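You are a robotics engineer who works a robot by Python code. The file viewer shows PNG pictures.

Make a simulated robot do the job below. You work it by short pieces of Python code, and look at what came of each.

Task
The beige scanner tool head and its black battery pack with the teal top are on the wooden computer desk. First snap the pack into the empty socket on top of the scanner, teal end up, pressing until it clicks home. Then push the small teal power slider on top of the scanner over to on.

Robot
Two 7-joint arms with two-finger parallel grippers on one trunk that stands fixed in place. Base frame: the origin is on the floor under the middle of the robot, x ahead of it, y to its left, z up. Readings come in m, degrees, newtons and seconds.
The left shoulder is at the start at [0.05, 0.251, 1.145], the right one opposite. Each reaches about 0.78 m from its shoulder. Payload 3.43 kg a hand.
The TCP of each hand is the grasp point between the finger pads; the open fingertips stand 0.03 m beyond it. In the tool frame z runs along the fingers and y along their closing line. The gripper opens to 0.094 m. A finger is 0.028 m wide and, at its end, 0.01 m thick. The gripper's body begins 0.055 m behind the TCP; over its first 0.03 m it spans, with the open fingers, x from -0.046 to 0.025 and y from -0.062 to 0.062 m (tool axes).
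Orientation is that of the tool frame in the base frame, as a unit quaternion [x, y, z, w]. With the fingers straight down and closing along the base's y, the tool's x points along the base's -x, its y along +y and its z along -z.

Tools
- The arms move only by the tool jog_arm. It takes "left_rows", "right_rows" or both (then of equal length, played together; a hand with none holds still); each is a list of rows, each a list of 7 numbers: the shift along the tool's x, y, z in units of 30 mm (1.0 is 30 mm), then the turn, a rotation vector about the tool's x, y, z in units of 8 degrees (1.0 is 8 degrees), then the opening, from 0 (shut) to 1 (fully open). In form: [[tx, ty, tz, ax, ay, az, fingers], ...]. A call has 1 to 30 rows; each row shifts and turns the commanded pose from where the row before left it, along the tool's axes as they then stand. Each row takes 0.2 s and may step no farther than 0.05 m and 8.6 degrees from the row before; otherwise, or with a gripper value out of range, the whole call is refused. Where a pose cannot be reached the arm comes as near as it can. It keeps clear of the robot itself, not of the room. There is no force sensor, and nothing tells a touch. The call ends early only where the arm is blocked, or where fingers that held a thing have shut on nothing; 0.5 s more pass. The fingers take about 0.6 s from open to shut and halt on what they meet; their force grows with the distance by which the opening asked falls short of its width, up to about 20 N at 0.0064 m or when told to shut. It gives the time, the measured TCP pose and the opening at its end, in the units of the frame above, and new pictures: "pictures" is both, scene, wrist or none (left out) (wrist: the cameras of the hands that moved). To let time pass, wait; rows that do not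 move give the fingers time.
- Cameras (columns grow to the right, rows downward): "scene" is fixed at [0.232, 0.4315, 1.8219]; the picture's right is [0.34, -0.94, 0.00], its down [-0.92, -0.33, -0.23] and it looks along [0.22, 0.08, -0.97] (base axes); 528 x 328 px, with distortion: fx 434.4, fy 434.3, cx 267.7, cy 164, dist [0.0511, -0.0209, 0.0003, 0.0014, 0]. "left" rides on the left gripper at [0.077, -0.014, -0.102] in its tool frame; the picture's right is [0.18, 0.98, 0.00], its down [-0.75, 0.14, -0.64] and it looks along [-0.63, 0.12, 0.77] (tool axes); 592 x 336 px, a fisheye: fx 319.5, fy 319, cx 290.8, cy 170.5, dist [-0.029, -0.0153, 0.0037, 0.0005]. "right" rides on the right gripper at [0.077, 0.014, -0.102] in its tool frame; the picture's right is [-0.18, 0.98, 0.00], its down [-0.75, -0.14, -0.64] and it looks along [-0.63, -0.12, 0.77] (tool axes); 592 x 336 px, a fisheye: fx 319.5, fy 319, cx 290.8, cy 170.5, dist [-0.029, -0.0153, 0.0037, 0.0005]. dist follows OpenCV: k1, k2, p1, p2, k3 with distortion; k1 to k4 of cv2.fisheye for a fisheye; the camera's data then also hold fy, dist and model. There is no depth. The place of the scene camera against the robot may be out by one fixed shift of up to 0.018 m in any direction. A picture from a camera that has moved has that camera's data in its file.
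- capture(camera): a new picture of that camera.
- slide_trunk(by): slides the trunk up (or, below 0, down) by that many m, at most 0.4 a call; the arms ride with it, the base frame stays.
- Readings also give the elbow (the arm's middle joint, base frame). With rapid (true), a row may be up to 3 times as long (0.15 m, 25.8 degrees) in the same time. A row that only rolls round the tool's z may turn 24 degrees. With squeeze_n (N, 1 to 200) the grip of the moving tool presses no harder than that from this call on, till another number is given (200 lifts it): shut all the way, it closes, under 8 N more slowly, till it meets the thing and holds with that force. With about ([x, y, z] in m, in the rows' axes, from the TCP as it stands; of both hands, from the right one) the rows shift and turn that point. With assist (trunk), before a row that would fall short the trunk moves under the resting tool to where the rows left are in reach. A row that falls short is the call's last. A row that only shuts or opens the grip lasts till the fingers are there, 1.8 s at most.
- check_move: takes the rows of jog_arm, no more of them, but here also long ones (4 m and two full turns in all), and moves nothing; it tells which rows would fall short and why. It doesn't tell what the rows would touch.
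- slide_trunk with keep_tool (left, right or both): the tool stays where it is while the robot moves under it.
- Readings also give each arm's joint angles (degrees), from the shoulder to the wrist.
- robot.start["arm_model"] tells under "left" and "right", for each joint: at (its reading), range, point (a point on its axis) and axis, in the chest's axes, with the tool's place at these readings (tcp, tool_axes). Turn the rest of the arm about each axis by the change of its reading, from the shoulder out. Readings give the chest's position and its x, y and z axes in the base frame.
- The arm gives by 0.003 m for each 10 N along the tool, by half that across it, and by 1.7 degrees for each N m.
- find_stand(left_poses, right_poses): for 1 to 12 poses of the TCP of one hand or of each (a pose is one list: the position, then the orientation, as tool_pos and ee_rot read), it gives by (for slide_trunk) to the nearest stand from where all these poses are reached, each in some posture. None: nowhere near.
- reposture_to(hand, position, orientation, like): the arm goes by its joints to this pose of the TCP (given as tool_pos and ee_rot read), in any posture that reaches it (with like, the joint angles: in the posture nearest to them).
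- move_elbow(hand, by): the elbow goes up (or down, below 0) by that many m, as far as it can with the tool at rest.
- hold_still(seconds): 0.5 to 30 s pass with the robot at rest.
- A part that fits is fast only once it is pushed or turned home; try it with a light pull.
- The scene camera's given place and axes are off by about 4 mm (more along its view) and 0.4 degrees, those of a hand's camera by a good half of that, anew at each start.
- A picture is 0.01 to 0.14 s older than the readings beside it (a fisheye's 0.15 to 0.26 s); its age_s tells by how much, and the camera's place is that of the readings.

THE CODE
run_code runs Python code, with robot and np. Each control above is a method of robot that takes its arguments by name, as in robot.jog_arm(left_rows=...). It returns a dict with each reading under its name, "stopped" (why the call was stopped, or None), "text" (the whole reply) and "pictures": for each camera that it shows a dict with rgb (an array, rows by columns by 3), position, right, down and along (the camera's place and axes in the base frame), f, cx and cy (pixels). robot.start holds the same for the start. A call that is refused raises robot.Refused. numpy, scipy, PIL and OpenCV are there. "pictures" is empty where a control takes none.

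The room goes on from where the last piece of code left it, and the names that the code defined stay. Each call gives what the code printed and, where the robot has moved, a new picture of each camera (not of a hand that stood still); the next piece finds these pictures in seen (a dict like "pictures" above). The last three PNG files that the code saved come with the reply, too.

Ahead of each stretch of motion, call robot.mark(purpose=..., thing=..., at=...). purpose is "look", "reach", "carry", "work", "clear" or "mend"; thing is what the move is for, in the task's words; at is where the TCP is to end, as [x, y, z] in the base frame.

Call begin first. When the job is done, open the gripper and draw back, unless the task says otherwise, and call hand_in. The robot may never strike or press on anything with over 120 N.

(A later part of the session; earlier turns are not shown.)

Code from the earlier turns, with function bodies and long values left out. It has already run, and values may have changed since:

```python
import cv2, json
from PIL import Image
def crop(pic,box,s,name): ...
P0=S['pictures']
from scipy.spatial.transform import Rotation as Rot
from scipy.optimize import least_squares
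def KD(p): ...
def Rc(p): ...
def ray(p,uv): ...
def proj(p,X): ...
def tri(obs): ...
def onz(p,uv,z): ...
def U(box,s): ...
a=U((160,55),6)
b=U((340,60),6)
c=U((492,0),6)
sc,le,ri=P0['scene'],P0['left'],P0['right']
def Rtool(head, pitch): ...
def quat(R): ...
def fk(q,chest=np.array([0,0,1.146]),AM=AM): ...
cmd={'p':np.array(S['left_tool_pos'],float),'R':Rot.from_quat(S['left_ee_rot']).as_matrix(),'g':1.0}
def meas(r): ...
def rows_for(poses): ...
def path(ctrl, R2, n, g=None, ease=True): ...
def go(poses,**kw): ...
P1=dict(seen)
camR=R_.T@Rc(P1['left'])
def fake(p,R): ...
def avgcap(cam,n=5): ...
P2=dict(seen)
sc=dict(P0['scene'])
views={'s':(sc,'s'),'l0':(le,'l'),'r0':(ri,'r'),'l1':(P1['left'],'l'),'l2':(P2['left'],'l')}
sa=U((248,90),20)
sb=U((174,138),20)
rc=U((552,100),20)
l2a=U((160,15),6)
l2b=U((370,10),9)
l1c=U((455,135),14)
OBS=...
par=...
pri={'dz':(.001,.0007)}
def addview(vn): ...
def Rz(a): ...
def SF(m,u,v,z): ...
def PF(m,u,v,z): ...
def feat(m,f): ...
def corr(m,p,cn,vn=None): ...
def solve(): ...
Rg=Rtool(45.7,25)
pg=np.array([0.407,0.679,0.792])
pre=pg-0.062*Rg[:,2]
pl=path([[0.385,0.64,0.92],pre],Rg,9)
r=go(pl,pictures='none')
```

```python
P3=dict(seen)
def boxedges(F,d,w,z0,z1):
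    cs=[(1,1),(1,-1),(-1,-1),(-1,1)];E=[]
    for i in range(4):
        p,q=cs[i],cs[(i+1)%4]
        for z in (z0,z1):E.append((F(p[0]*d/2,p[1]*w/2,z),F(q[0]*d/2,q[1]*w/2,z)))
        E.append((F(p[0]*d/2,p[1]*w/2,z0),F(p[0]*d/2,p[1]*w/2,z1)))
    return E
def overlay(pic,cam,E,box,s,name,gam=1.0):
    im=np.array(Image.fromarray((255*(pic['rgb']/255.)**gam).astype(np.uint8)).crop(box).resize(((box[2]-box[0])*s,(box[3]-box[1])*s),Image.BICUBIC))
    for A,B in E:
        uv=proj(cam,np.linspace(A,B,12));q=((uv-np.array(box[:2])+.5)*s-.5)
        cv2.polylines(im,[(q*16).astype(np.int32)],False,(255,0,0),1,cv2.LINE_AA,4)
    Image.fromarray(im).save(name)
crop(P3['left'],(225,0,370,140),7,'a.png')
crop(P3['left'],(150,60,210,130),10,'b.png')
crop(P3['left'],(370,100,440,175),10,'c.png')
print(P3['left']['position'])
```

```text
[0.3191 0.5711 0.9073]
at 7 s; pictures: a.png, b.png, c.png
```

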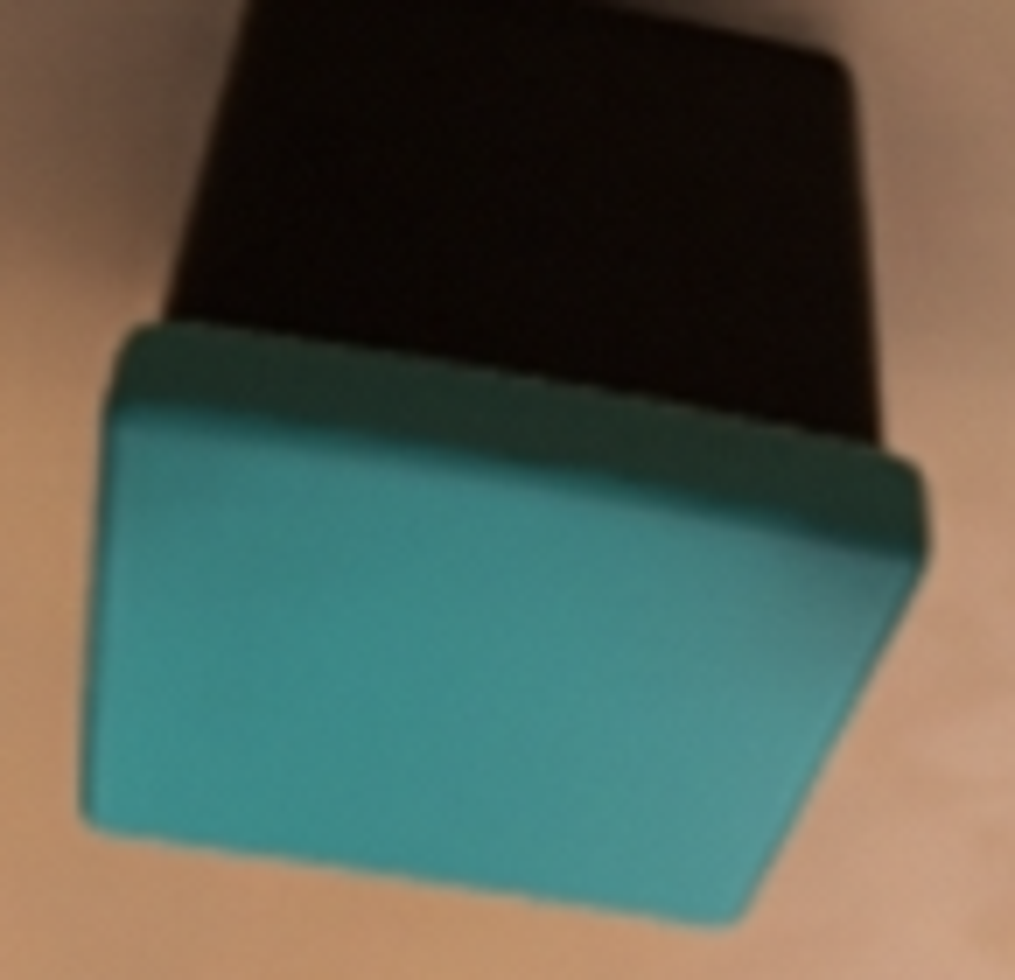

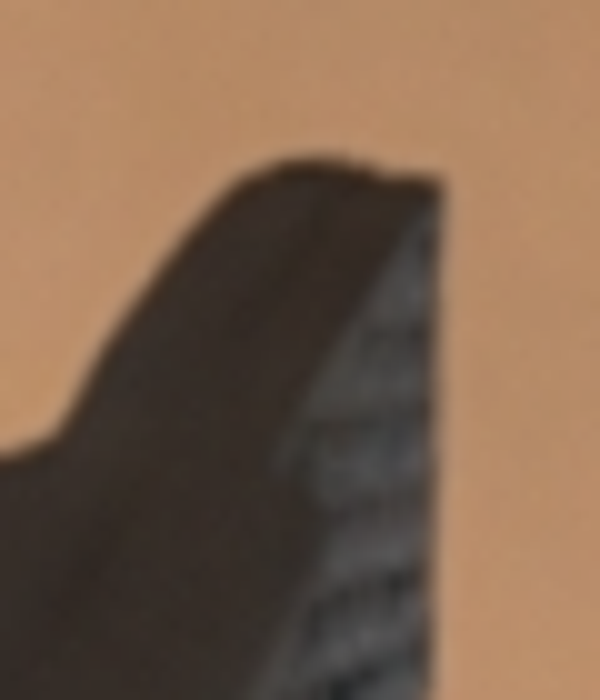

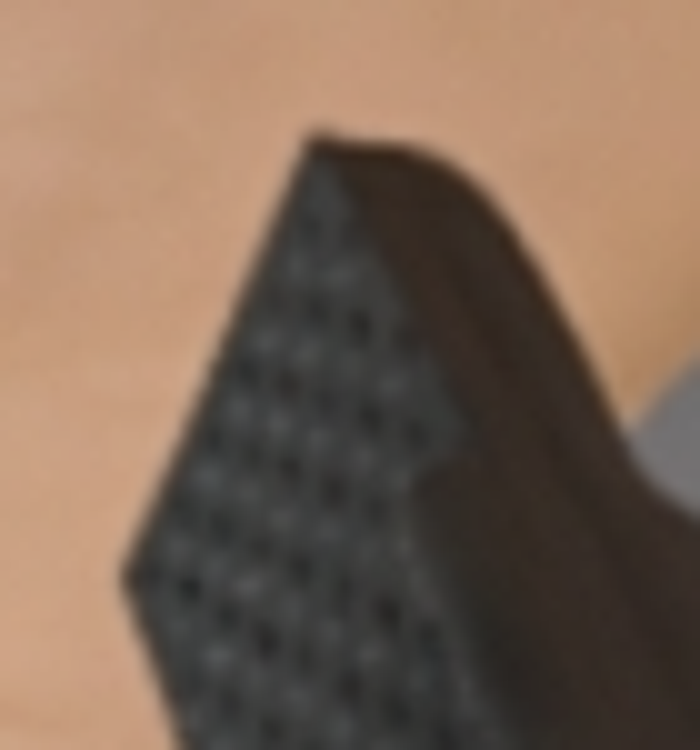

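```python
l3=U((225,0),7);views['l3']=(P3['left'],'l');addview('l3')
OBS+=[('l3',('cap',-1,-1),l3(100,412)),('l3',('cap',-1,1),l3(932,562)),('l3',('cap',1,1),l3(735,934)),('l3',('cap',1,-1),l3(78,830)),('l3',('bot',-1,1),l3(852,56))]
solve()
rc_=robot.capture(camera='left');print(rc_['text']);print(rc_['pictures']['left']['position'],P3['left']['position'])
p_,R_=meas(r)
print(R_.T@(P3['left']['position']-p_))
toolcam=fake(np.zeros(3),np.eye(3))
def ony(p,uv,y):
    o,d=ray(p,uv);return o+d*(y-o[1])/d[1]
fa=U((150,60),10);fb=U((370,100),10)
for tc in (toolcam,corr(par,toolcam,'l')):
    print(ony(tc,fa(445,177),-.047),ony(tc,fb(314,130),.047),ony(tc,fb(120,578),.047))
```

```text
{'sx': '0.5663±0.0020', 'sy': '0.5389±0.0019', 'sz': '0.8324±0.0022', 'syaw': '0.2649±0.0042', 'W': '0.0657±0.0008', 'D': '0.0609±0.0007', 'T': '0.0039±0.0004', 'Hs': '0.0162±0.0006', 'px': '0.4070±0.0015', 'py': '0.6777±0.0018', 'pz': '0.7332±0.0023', 'pyaw': '0.7938±0.0039', 'cw': '0.0584±0.0004', 'cd': '0.0523±0.0004', 'H': '0.0653±0.0006', 'bw': '0.0532±0.0005', 'bd': '0.0468±0.0006', 'du': '-0.1243±0.0008', 'dv': '0.0099±0.0003', 'dz': '0.0013±0.0005', 'lu': '-0.0519±0.0008', 'lv': '-0.0252±0.0003', 'ls': '0.0138±0.0002', 'slu': '-0.0738±0.0011', 'slv': '0.0089±0.0004', 'slh': '0.0091±0.0011', 'fx': '0.5181±0.0047', 'fy': '0.1157±0.0024', 'fz': '0.7268±0.0075', 'cs0': '0.0072±0.0045', 'cs1': '0.0052±0.0052', 'cs2': '0.0044±0.0041', 'cs3': '-0.0059±0.0049', 'cs4': '0.0005±0.0041', 'cs5': '-0.0039±0.0037', 'cl0': '-0.0021±0.0016', 'cl1': '-0.0013±0.0015', 'cl2': '0.0016±0.0016', 'cl3': '0.0021±0.0022', 'cl4': '-0.0051±0.0023', 'cl5': '0.0006±0.0021', 'cr0': '0.0021±0.0020', 'cr1': '0.0014±0.0017', 'cr2': '-0.0013±0.0017', 'cr3': '-0.0008±0.0028', 'cr4': '0.0029±0.0027', 'cr5': '0.0045±0.0031',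 'vl00': '-0.0002±0.0006', 'vl01': '-0.0001±0.0006', 'vl02': '-0.0001±0.0006', 'vl03': '0.0004±0.0012', 'vl04': '-0.0006±0.0012', 'vl05': '-0.0003±0.0013', 'vr00': '0.0002±0.0006', 'vr01': '0.0001±0.0006', 'vr02': '-0.0001±0.0006', 'vr03': '-0.0002±0.0015', 'vr04': '0.0007±0.0015', 'vr05': '0.0009±0.0016', 'vl10': '-0.0001±0.0006', 'vl11': '-0.0001±0.0006', 'vl12': '0.0002±0.0006', 'vl13': '0.0002±0.0013', 'vl14': '-0.0011±0.0012', 'vl15': '-0.0003±0.0014', 'vl20': '0.0000±0.0005', 'vl21': '0.0000±0.0005', 'vl22': '-0.0001±0.0005', 'vl23': '0.0006±0.0014', 'vl24': '0.0004±0.0013', 'vl25': '0.0010±0.0014', 'vl30': '0.0001±0.0005', 'vl31': '0.0000±0.0005', 'vl32': '0.0001±0.0006', 'vl33': '-0.0008±0.0015', 'vl34': '0.0003±0.0014', 'vl35': '-0.0002±0.0014'}
rms 0.4592252781246422 [('s', ('so_b', -1, -1), array([-1.2,  0.6])), ('s', ('so_t', 1, -1), array([-0.2,  1. ])), ('s', ('si_t', -1, 1), array([-0.6, -1.2])), ('r0', ('so_b', -1, -1), array([ 0.3, -1.7])), ('r0', ('si_b', 1, 1), array([-1.2,  0.2])), ('l2', ('so_b', -1, 1), array([0.8, 0.4])), ('l2', ('so_t', 1, 1), array([-1.7, -0.7])), ('l2', ('so_t', -1, 1), array([1.6, 0.5]))]
[15.1755 45.4808]
taken
[0.3191 0.5711 0.9073] [0.3191 0.5711 0.9073]
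[ 0.0753 -0.0131 -0.1034]
[ 0.0153 -0.047   0.029 ] [0.0204 0.047  0.0184] [-0.0059  0.047   0.0187]
[ 0.0203 -0.047   0.0202] [0.0173 0.047  0.0263] [-0.0103  0.047   0.0269]
at 7 s; pictures: none, as the robot has not moved
```

```python
views['t']=(toolcam,'l')
par.update(ta=.014,tz=.03);pri.update(ta=(.014,.0007),tz=(.03,.001))
_feat=feat
def feat(m,f):
    if f[0]=='tip':return np.array([f[1]*m['ta'],f[2],m['tz']])
    return _feat(m,f)
OBS+=[('t',('tip',1,-.047),fa(445,177)),('t',('tip',1,.047),fb(314,130)),('t',('tip',-1,.047),fb(120,578))]
solve()
def tcp_from_cam(p):
    R=Rc(p)@camR.T;return p['position']-R@np.array([.077,-.014,-.102]),R
for p in (le,P1['left'],P2['left'],P3['left']):print(tcp_from_cam(p)[0])
print(cmd['p'])
```

```text
{'sx': '0.5718±0.0015', 'sy': '0.5434±0.0009', 'sz': '0.8291±0.0017', 'syaw': '0.2663±0.0040', 'W': '0.0661±0.0008', 'D': '0.0614±0.0007', 'T': '0.0039±0.0004', 'Hs': '0.0162±0.0006', 'px': '0.4114±0.0008', 'py': '0.6826±0.0011', 'pz': '0.7301±0.0018', 'pyaw': '0.7966±0.0035', 'cw': '0.0587±0.0004', 'cd': '0.0526±0.0004', 'H': '0.0652±0.0006', 'bw': '0.0535±0.0005', 'bd': '0.0472±0.0006', 'du': '-0.1250±0.0008', 'dv': '0.0099±0.0003', 'dz': '0.0014±0.0006', 'lu': '-0.0524±0.0008', 'lv': '-0.0252±0.0003', 'ls': '0.0139±0.0002', 'slu': '-0.0744±0.0011', 'slv': '0.0089±0.0004', 'slh': '0.0092±0.0011', 'fx': '0.5258±0.0045', 'fy': '0.1181±0.0021', 'fz': '0.7182±0.0071', 'cs0': '0.0056±0.0043', 'cs1': '0.0017±0.0048', 'cs2': '0.0041±0.0040', 'cs3': '-0.0044±0.0046', 'cs4': '-0.0002±0.0040', 'cs5': '-0.0050±0.0036', 'cl0': '-0.0028±0.0003', 'cl1': '-0.0008±0.0007', 'cl2': '0.0082±0.0008', 'cl3': '0.0000±0.0020', 'cl4': '0.0001±0.0016', 'cl5': '0.0014±0.0017', 'cr0': '0.0030±0.0022', 'cr1': '0.0025±0.0019', 'cr2': '-0.0003±0.0016',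 'cr3': '-0.0018±0.0028', 'cr4': '0.0020±0.0025', 'cr5': '0.0054±0.0032', 'vl00': '-0.0001±0.0006', 'vl01': '-0.0000±0.0006', 'vl02': '-0.0002±0.0006', 'vl03': '0.0003±0.0012', 'vl04': '0.0000±0.0011', 'vl05': '-0.0003±0.0013', 'vr00': '0.0003±0.0006', 'vr01': '0.0002±0.0006', 'vr02': '-0.0000±0.0006', 'vr03': '-0.0004±0.0015', 'vr04': '0.0005±0.0015', 'vr05': '0.0011±0.0016', 'vl10': '0.0000±0.0006', 'vl11': '-0.0001±0.0005', 'vl12': '0.0000±0.0006', 'vl13': '0.0001±0.0012', 'vl14': '-0.0002±0.0011', 'vl15': '-0.0001±0.0013', 'vl20': '0.0005±0.0005', 'vl21': '0.0001±0.0005', 'vl22': '-0.0003±0.0005', 'vl23': '0.0004±0.0013', 'vl24': '0.0009±0.0014', 'vl25': '0.0015±0.0015', 'vl30': '-0.0006±0.0006', 'vl31': '-0.0006±0.0006', 'vl32': '0.0001±0.0005', 'vl33': '-0.0002±0.0014', 'vl34': '-0.0005±0.0014', 'vl35': '-0.0006±0.0014', 'ta': '0.0135±0.0002', 'tz': '0.0290±0.0010'}
rms 0.45606371811326146 [('s', ('so_b', -1, -1), array([-1.1,  0.6])), ('s', ('so_t', 1, -1), array([-0.2,  1. ])), ('s', ('si_t', -1, 1), array([-0.6, -1.2])), ('r0', ('so_b', -1, -1), array([ 0.3, -1.7])), ('r0', ('si_b', 1, 1), array([-1.2,  0.1])), ('l2', ('so_t', 1, 1), array([-1.9, -0.7])), ('l2', ('so_t', -1, 1), array([1.6, 0.5])), ('l2', ('dot', 'A'), array([-0.5, -0.9]))]
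[15.2592 45.6404]
[0.2205 0.2628 1.1986]
[0.2195 0.2622 1.0885]
[0.4106 0.5464 0.9433]
[0.3881 0.6616 0.8474]
[0.3887 0.6602 0.8482]
at 7 s; pictures: none, as the robot has not moved
```

```python
par['ty']=.049;pri['ty']=(.048,.003);pri['tz']=(.029,.002)
def feat(m,f):
    if f[0]=='tip':return np.array([f[1]*m['ta'],np.sign(f[2])*m['ty'],m['tz']])
    return _feat(m,f)
solve()
```

```text
{'sx': '0.5669±0.0018', 'sy': '0.5397±0.0012', 'sz': '0.8334±0.0019', 'syaw': '0.2657±0.0041', 'W': '0.0657±0.0008', 'D': '0.0610±0.0007', 'T': '0.0039±0.0004', 'Hs': '0.0162±0.0006', 'px': '0.4075±0.0012', 'py': '0.6784±0.0014', 'pz': '0.7343±0.0020', 'pyaw': '0.7951±0.0035', 'cw': '0.0585±0.0004', 'cd': '0.0523±0.0004', 'H': '0.0652±0.0006', 'bw': '0.0532±0.0005', 'bd': '0.0468±0.0006', 'du': '-0.1243±0.0008', 'dv': '0.0099±0.0003', 'dz': '0.0013±0.0005', 'lu': '-0.0519±0.0008', 'lv': '-0.0251±0.0003', 'ls': '0.0138±0.0002', 'slu': '-0.0738±0.0011', 'slv': '0.0089±0.0004', 'slh': '0.0091±0.0011', 'fx': '0.5189±0.0047', 'fy': '0.1166±0.0021', 'fz': '0.7278±0.0072', 'cs0': '0.0068±0.0043', 'cs1': '0.0043±0.0051', 'cs2': '0.0035±0.0040', 'cs3': '-0.0058±0.0048', 'cs4': '0.0003±0.0041', 'cs5': '-0.0047±0.0036', 'cl0': '-0.0022±0.0003', 'cl1': '-0.0001±0.0010', 'cl2': '0.0018±0.0015', 'cl3': '0.0017±0.0020', 'cl4': '-0.0038±0.0020', 'cl5': '-0.0000±0.0017', 'cr0': '0.0026±0.0021', 'cr1': '0.0018±0.0017', 'cr2': '-0.0014±0.0017', 'cr3': '-0.0011±0.0028', 'cr4': '0.0035±0.0028', 'cr5': '0.0051±0.0031', 'vl00': '-0.0002±0.0006', 'vl01': '-0.0001±0.0006', 'vl02': '-0.0001±0.0006', 'vl03': '0.0005±0.0012', 'vl04': '-0.0006±0.0012', 'vl05': '-0.0003±0.0013', 'vr00': '0.0002±0.0006', 'vr01': '0.0002±0.0006', 'vr02': '-0.0001±0.0006', 'vr03': '-0.0003±0.0015', 'vr04': '0.0008±0.0015', 'vr05':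 '0.0010±0.0016', 'vl10': '-0.0001±0.0006', 'vl11': '-0.0001±0.0005', 'vl12': '0.0002±0.0006', 'vl13': '0.0003±0.0012', 'vl14': '-0.0010±0.0012', 'vl15': '-0.0003±0.0014', 'vl20': '0.0001±0.0005', 'vl21': '0.0000±0.0005', 'vl22': '-0.0001±0.0005', 'vl23': '0.0006±0.0014', 'vl24': '0.0004±0.0013', 'vl25': '0.0011±0.0014', 'vl30': '-0.0000±0.0005', 'vl31': '-0.0000±0.0005', 'vl32': '0.0002±0.0006', 'vl33': '-0.0007±0.0015', 'vl34': '0.0001±0.0014', 'vl35': '-0.0003±0.0014', 'ta': '0.0141±0.0002', 'tz': '0.0302±0.0016', 'ty': '0.0495±0.0006'}
rms 0.4502356521879522 [('s', ('so_b', -1, -1), array([-1.1,  0.6])), ('s', ('so_t', 1, -1), array([-0.2,  1. ])), ('s', ('si_t', -1, 1), array([-0.6, -1.2])), ('r0', ('so_b', -1, -1), array([ 0.3, -1.7])), ('r0', ('si_b', 1, 1), array([-1.2,  0.2])), ('l2', ('so_b', -1, 1), array([0.8, 0.4])), ('l2', ('so_t', 1, 1), array([-1.7, -0.7])), ('l2', ('so_t', -1, 1), array([1.6, 0.5]))]
[15.225  45.5574]
at 7 s; pictures: none, as the robot has not moved
```

```python
Rg=Rtool(45.55,25);pg=np.array([0.4075,0.6784,0.796])-0.002*Rg[:,2]
robot.mark(purpose='reach',thing='battery pack',at=pg.tolist())
pl=path([pg],Rg,5);pl.append((pg,Rg,0.0))
r=go(pl,pictures='none')
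```

```text
stopped None t 10.0 pos [0.4078 0.6785 0.7967] err mm [ 0.8919  0.7034 -1.1126] rot err [ 0.0712 -0.176   0.1517] w 0.0641 q [5.7, 68.8, 8.7, 77.6, -126.8, 77.3, -148.8] elbow [0.0784, 0.5281, 0.9316] chest [-0.0002, 0.0007, 1.0352]
at 10 s; pictures: scene, left
```

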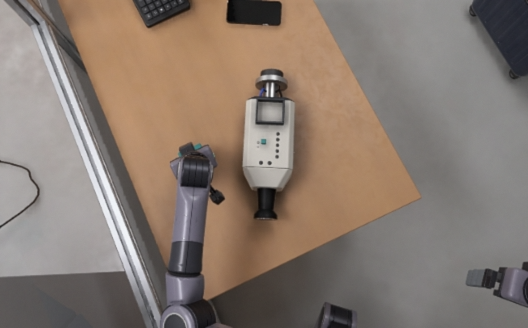

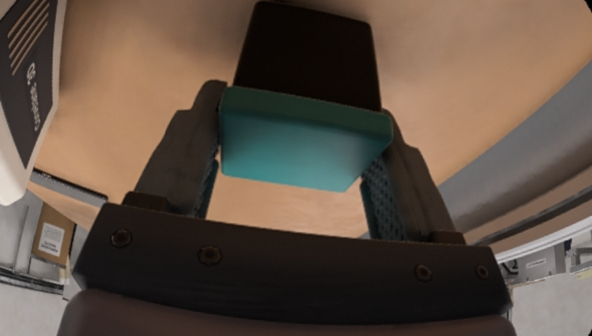

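```python
P4=dict(seen)
r=robot.hold_still(seconds=0.5);print(r['left_grip_width'],r['left_tool_pos'])
P4b=robot.capture(camera='left')['pictures']['left']
m=par
Ep=boxedges(lambda u,v,z:PF(m,u,v,z),m['cd'],m['cw'],m['H']-.007,m['H'])+boxedges(lambda u,v,z:PF(m,u,v,z),m['bd'],m['bw'],0,m['H']-.007)
overlay(P4b,corr(m,P4b,'l'),Ep,(160,0,450,250),4,'a.png',0.6)
overlay(P4b,corr(m,P4b,'l'),[],(160,0,450,250),4,'b.png',0.6)
```

```text
0.0641 [0.4078, 0.6785, 0.7966]
at 11 s; pictures: scene, a.png, b.png
```

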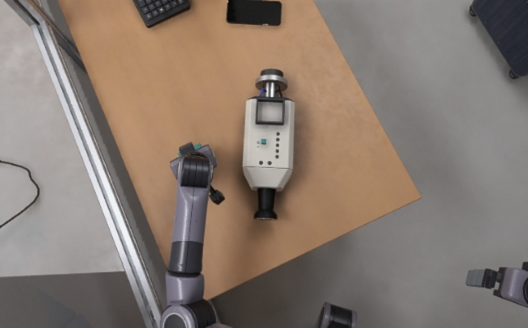

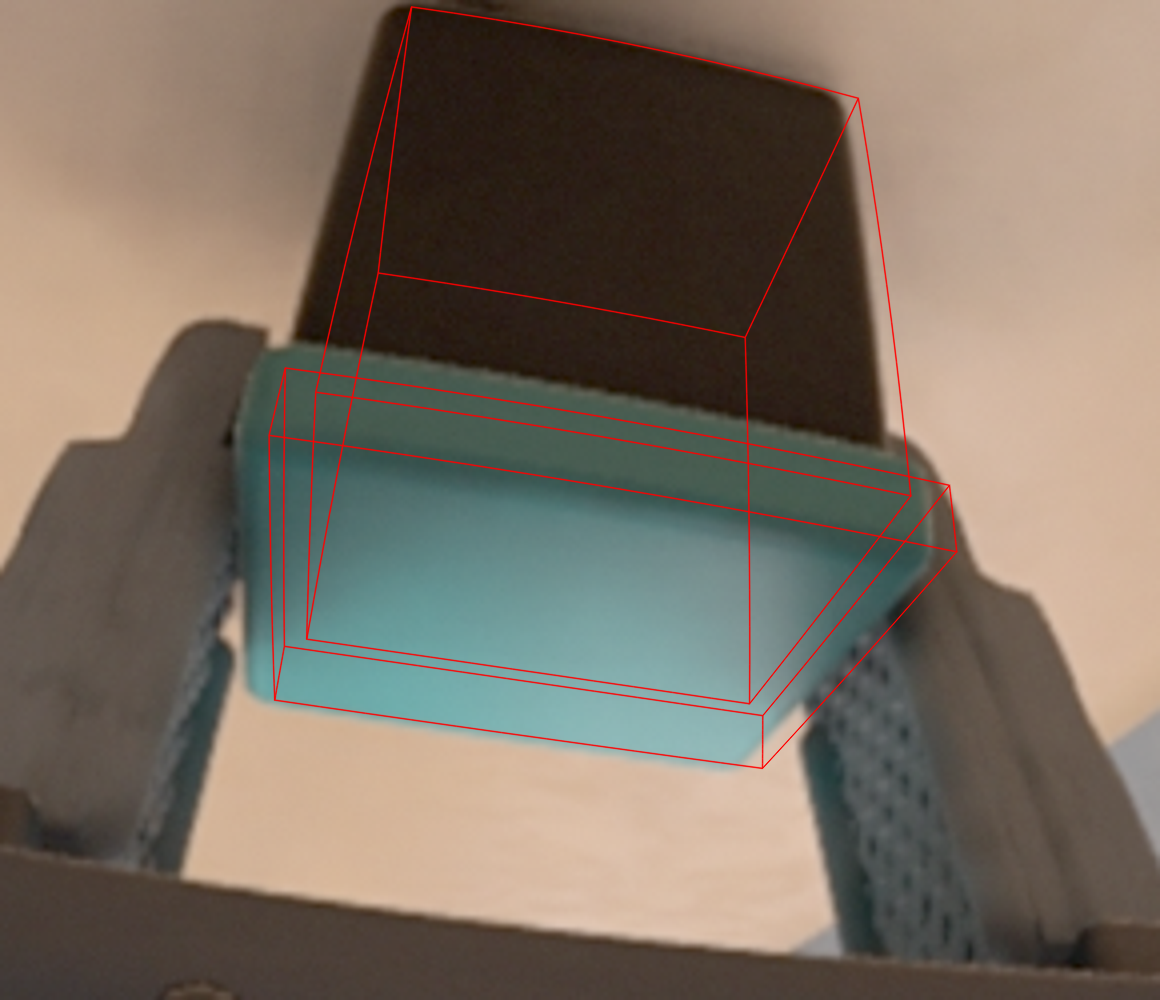

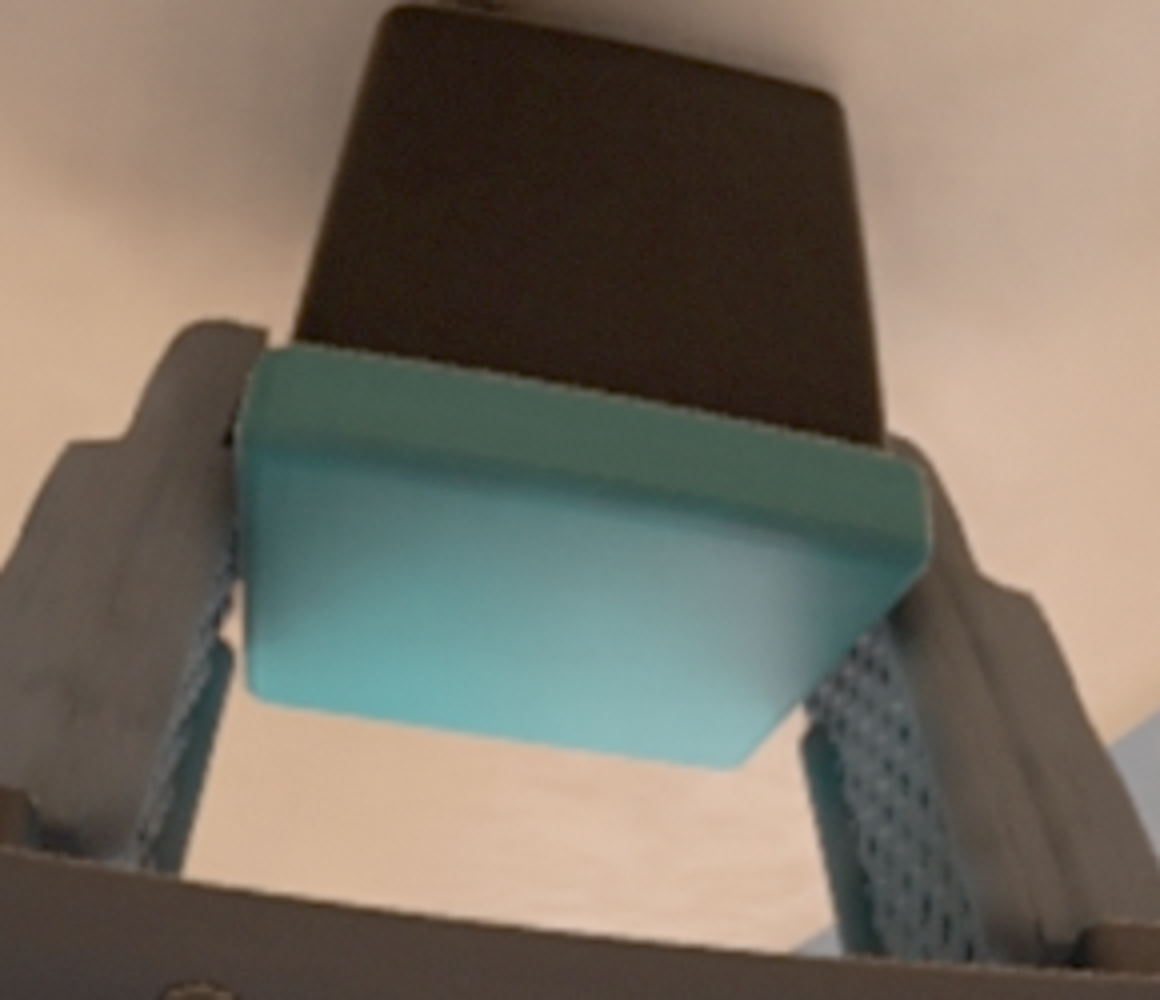

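```python
l4=U((160,0),4)
tc=corr(par,toolcam,'l')
def onx(p,uv,x):
    o,d=ray(p,uv);return o+d*(x-o[0])/d[0]
for t_ in (tc,toolcam):
    print('tip now',onx(t_,l4(270,329),.014),'open',onx(t_,fa(445,177),.014))
print(tcp_from_cam(P4b)[0],tcp_from_cam(P4['left'])[0],cmd['p'])
im=np.vstack([P3['left']['rgb'][60:260,50:530],P4b['rgb'][60:260,50:530]])
Image.fromarray((255*(im/255.)**.55).astype(np.uint8)).resize((1440,1200),Image.BICUBIC).save('a.png')
crop(seen['scene'],(160,130,235,195),14,'b.png')
```

```text
tip now [ 0.014  -0.0338  0.0298] open [ 0.014  -0.0495  0.0305]
tip now [ 0.014  -0.0317  0.0311] open [ 0.014  -0.0477  0.0318]
[0.4098 0.6781 0.7986] [0.4098 0.6781 0.7986] [0.4069 0.6778 0.7978]
at 11 s; pictures: a.png, b.png
```

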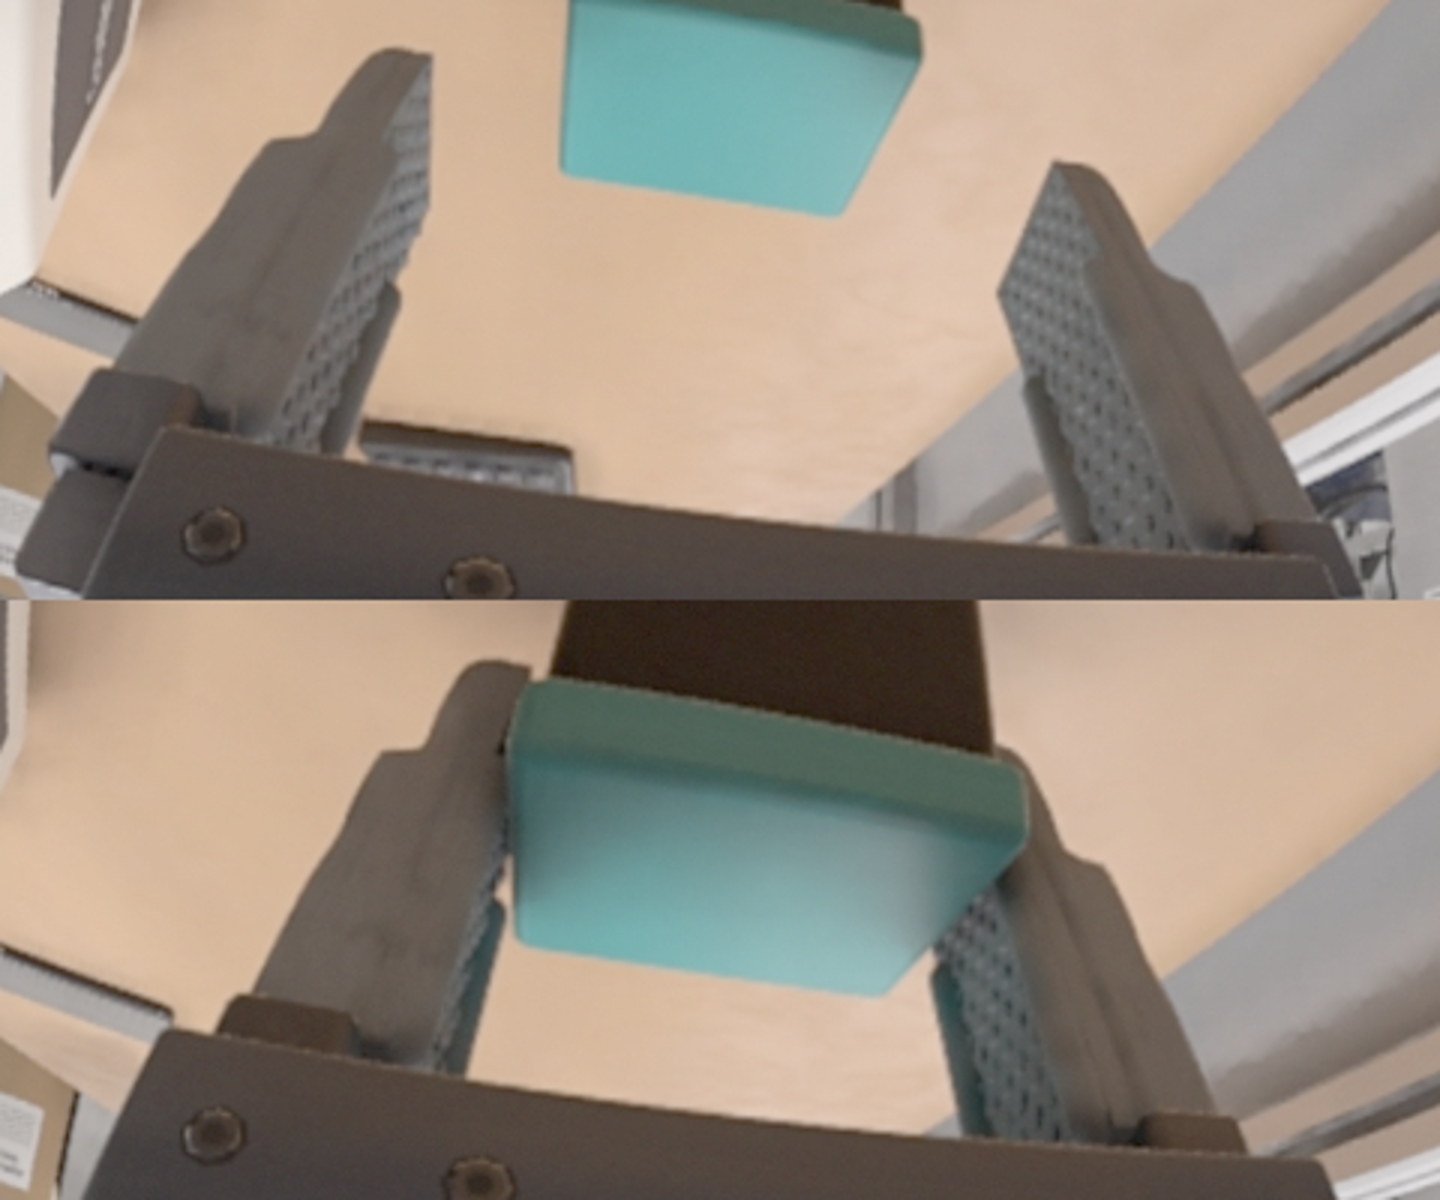

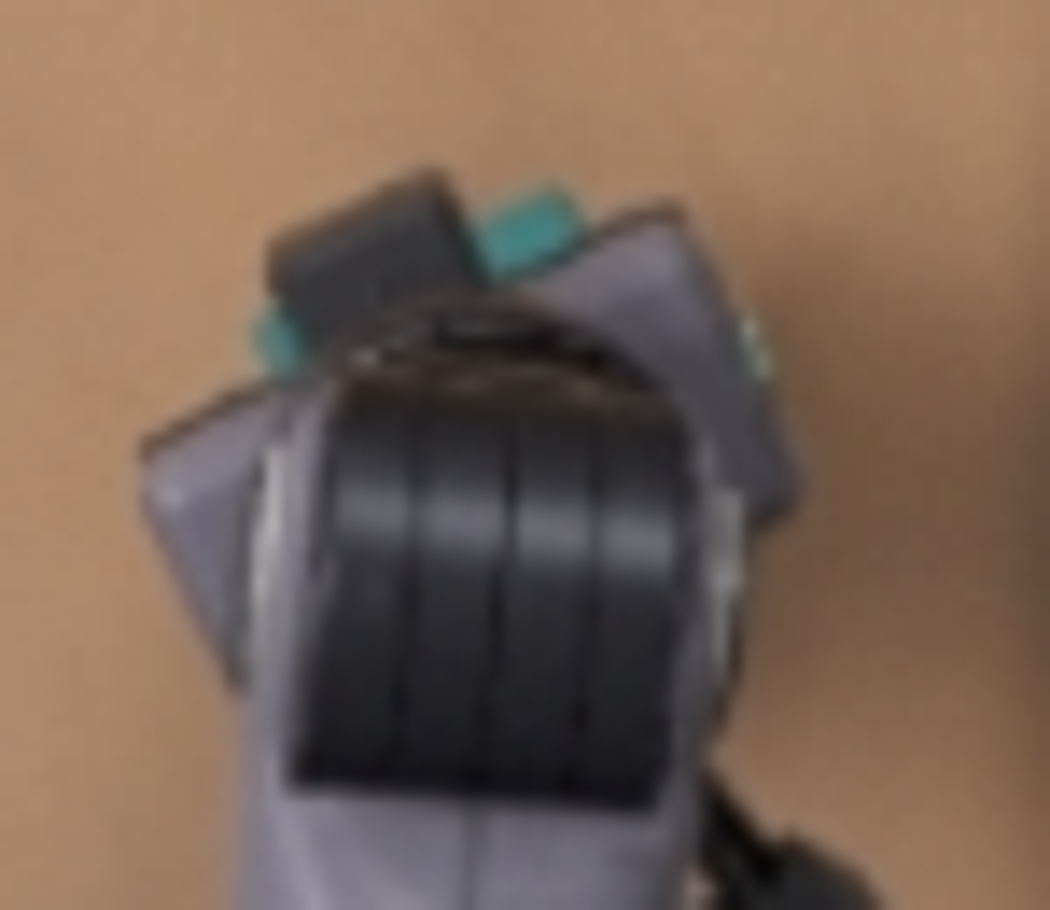

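```python
robot.mark(purpose='carry',thing='battery pack',at=[0.567,0.540,0.897])
r=go(path([pg+[0,0,0.02]],Rg,3),pictures='none')
```

```text
stopped None t 11.5 pos [0.4075 0.6781 0.8168] err mm [ 0.5919  0.3034 -1.0126] rot err [-0.062  -0.0837 -0.0081] w 0.0641 q [5.6, 70.6, 9.8, 78.6, -125.3, 79.2, -148.6] elbow [0.0762, 0.5348, 0.942] chest [-0.0001, 0.0008, 1.0352]
at 12 s; pictures: scene, left
```

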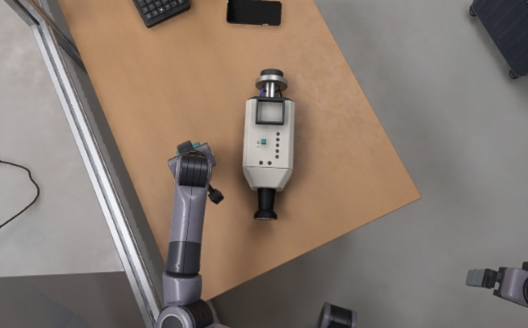

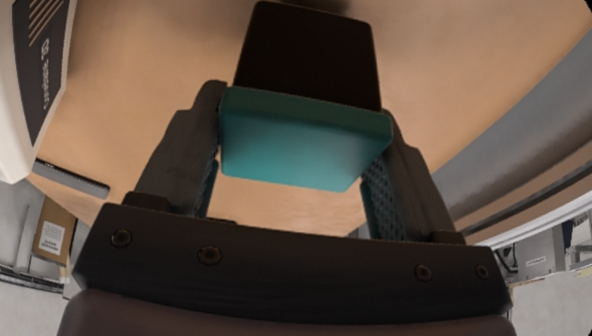

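```python
P5=dict(seen);m=par
Rs=Rtool(15.2,25)
def sockE(m):
    F=lambda u,v,z:SF(m,u,v,z)
    return boxedges(F,m['D'],m['W'],0,m['Hs'])+boxedges(F,m['D']-2*m['T'],m['W']-2*m['T'],0,m['Hs'])+boxedges(lambda u,v,z:SF(m,u+m['slu'],v+m['slv'],z),.011,.011,0,m['slh'])
ims=[]
for u,v,h in [(-.04,.075,.015),(-.06,.09,.015),(-.09,.10,.01),(0,0,.008)]:
    p=SF(m,u,v,m['Hs']+h+0.0635)
    overlay(P5['left'],corr(m,fake(p,Rs),'l'),sockE(m),(0,0,592,200),2,'a.png');ims.append(np.array(Image.open('a.png')));print(p)
Image.fromarray(np.vstack(ims)).save('a.png')
```

```text
[0.5086 0.6016 0.9281]
[0.4854 0.6108 0.9281]
[0.4538 0.6126 0.9231]
[0.5669 0.5397 0.9211]
at 12 s; pictures: a.png
```

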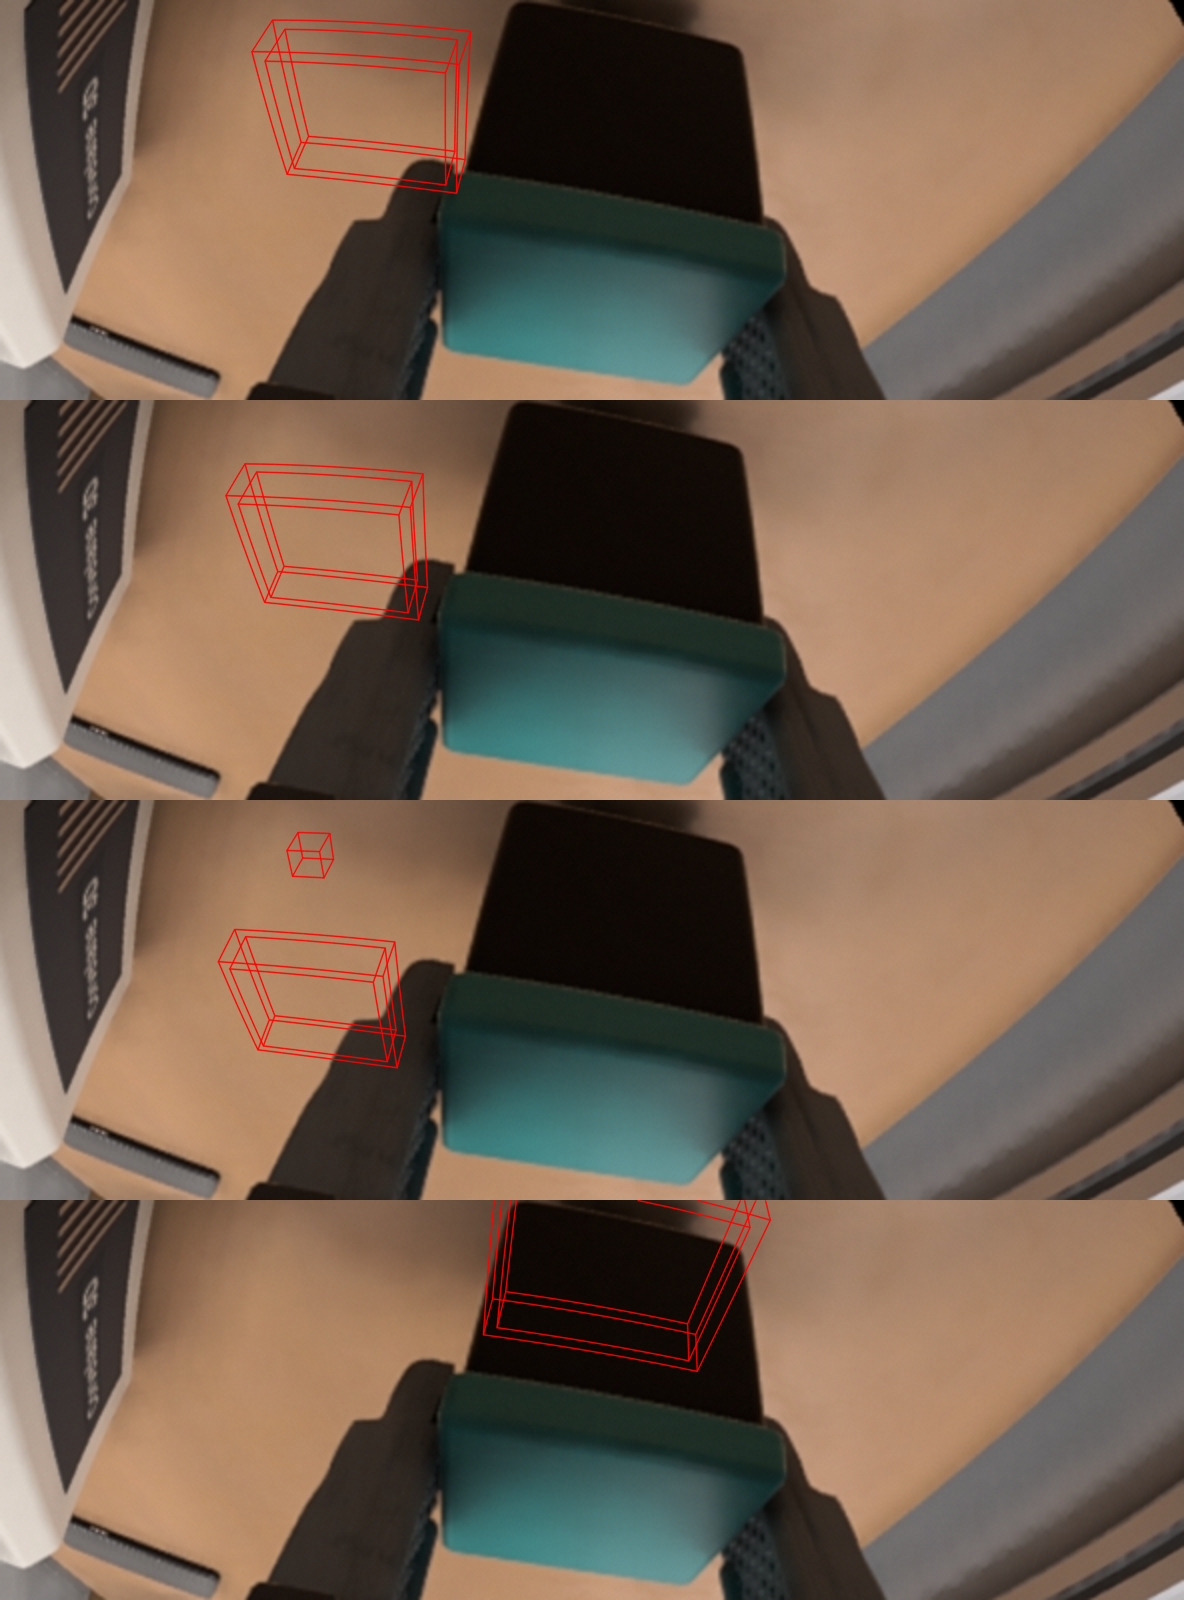

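```python
pw=SF(m,-.045,.08,m['Hs']+.015+.0635)
pl=path([[0.415,0.672,0.925],pw],Rs,10)
print(robot.check_move(left_rows=rows_for(pl))['text'])
r=go(pl,pictures='none')
```

```text
every row is in reach
stopped None t 14.0 pos [0.5028 0.6059 0.9257] err mm [ 0.2975  0.7831 -2.3945] rot err [0.1934 0.2064 0.2675] w 0.0641 q [74.1, 72.6, -54.6, 68.6, -105.8, 82.1, -172.2] elbow [0.1544, 0.5274, 1.0169] chest [0.0, 0.0006, 1.0362]
at 14 s; pictures: scene, left
```

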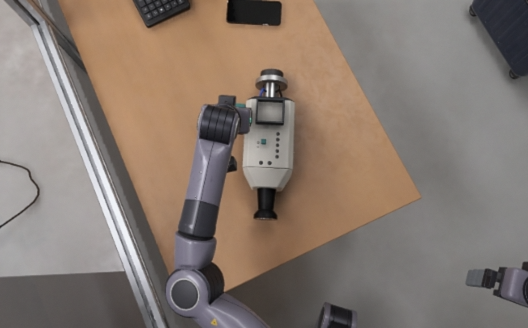

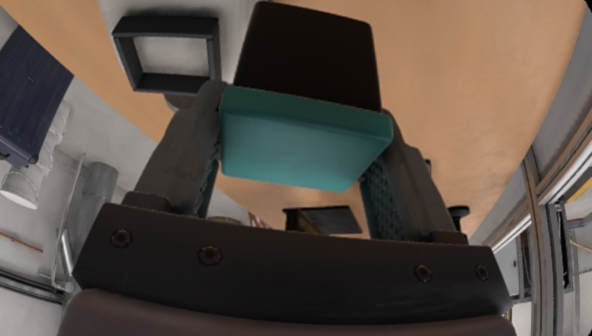

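```python
P6=dict(seen);L6=avgcap('left',4);C6=(cmd['p'].copy(),cmd['R'].copy())
print(tcp_from_cam(L6)[0],cmd['p'],np.degrees(Rot.from_matrix(tcp_from_cam(L6)[1]@cmd['R'].T).as_rotvec()))
overlay(L6,corr(m,L6,'l'),sockE(m),(100,0,240,110),8,'a.png',.6)
overlay(L6,corr(m,L6,'l'),[],(100,0,240,110),8,'b.png',.6)
```

```text
[array([0.3986, 0.5641, 0.9853]), array([0.3986, 0.5641, 0.9853]), array([0.3986, 0.5641, 0.9853])]
[0.5036 0.6075 0.9252] [0.5025 0.6051 0.9281] [0.0389 0.1192 0.1376]
at 14 s; pictures: a.png, b.png
```

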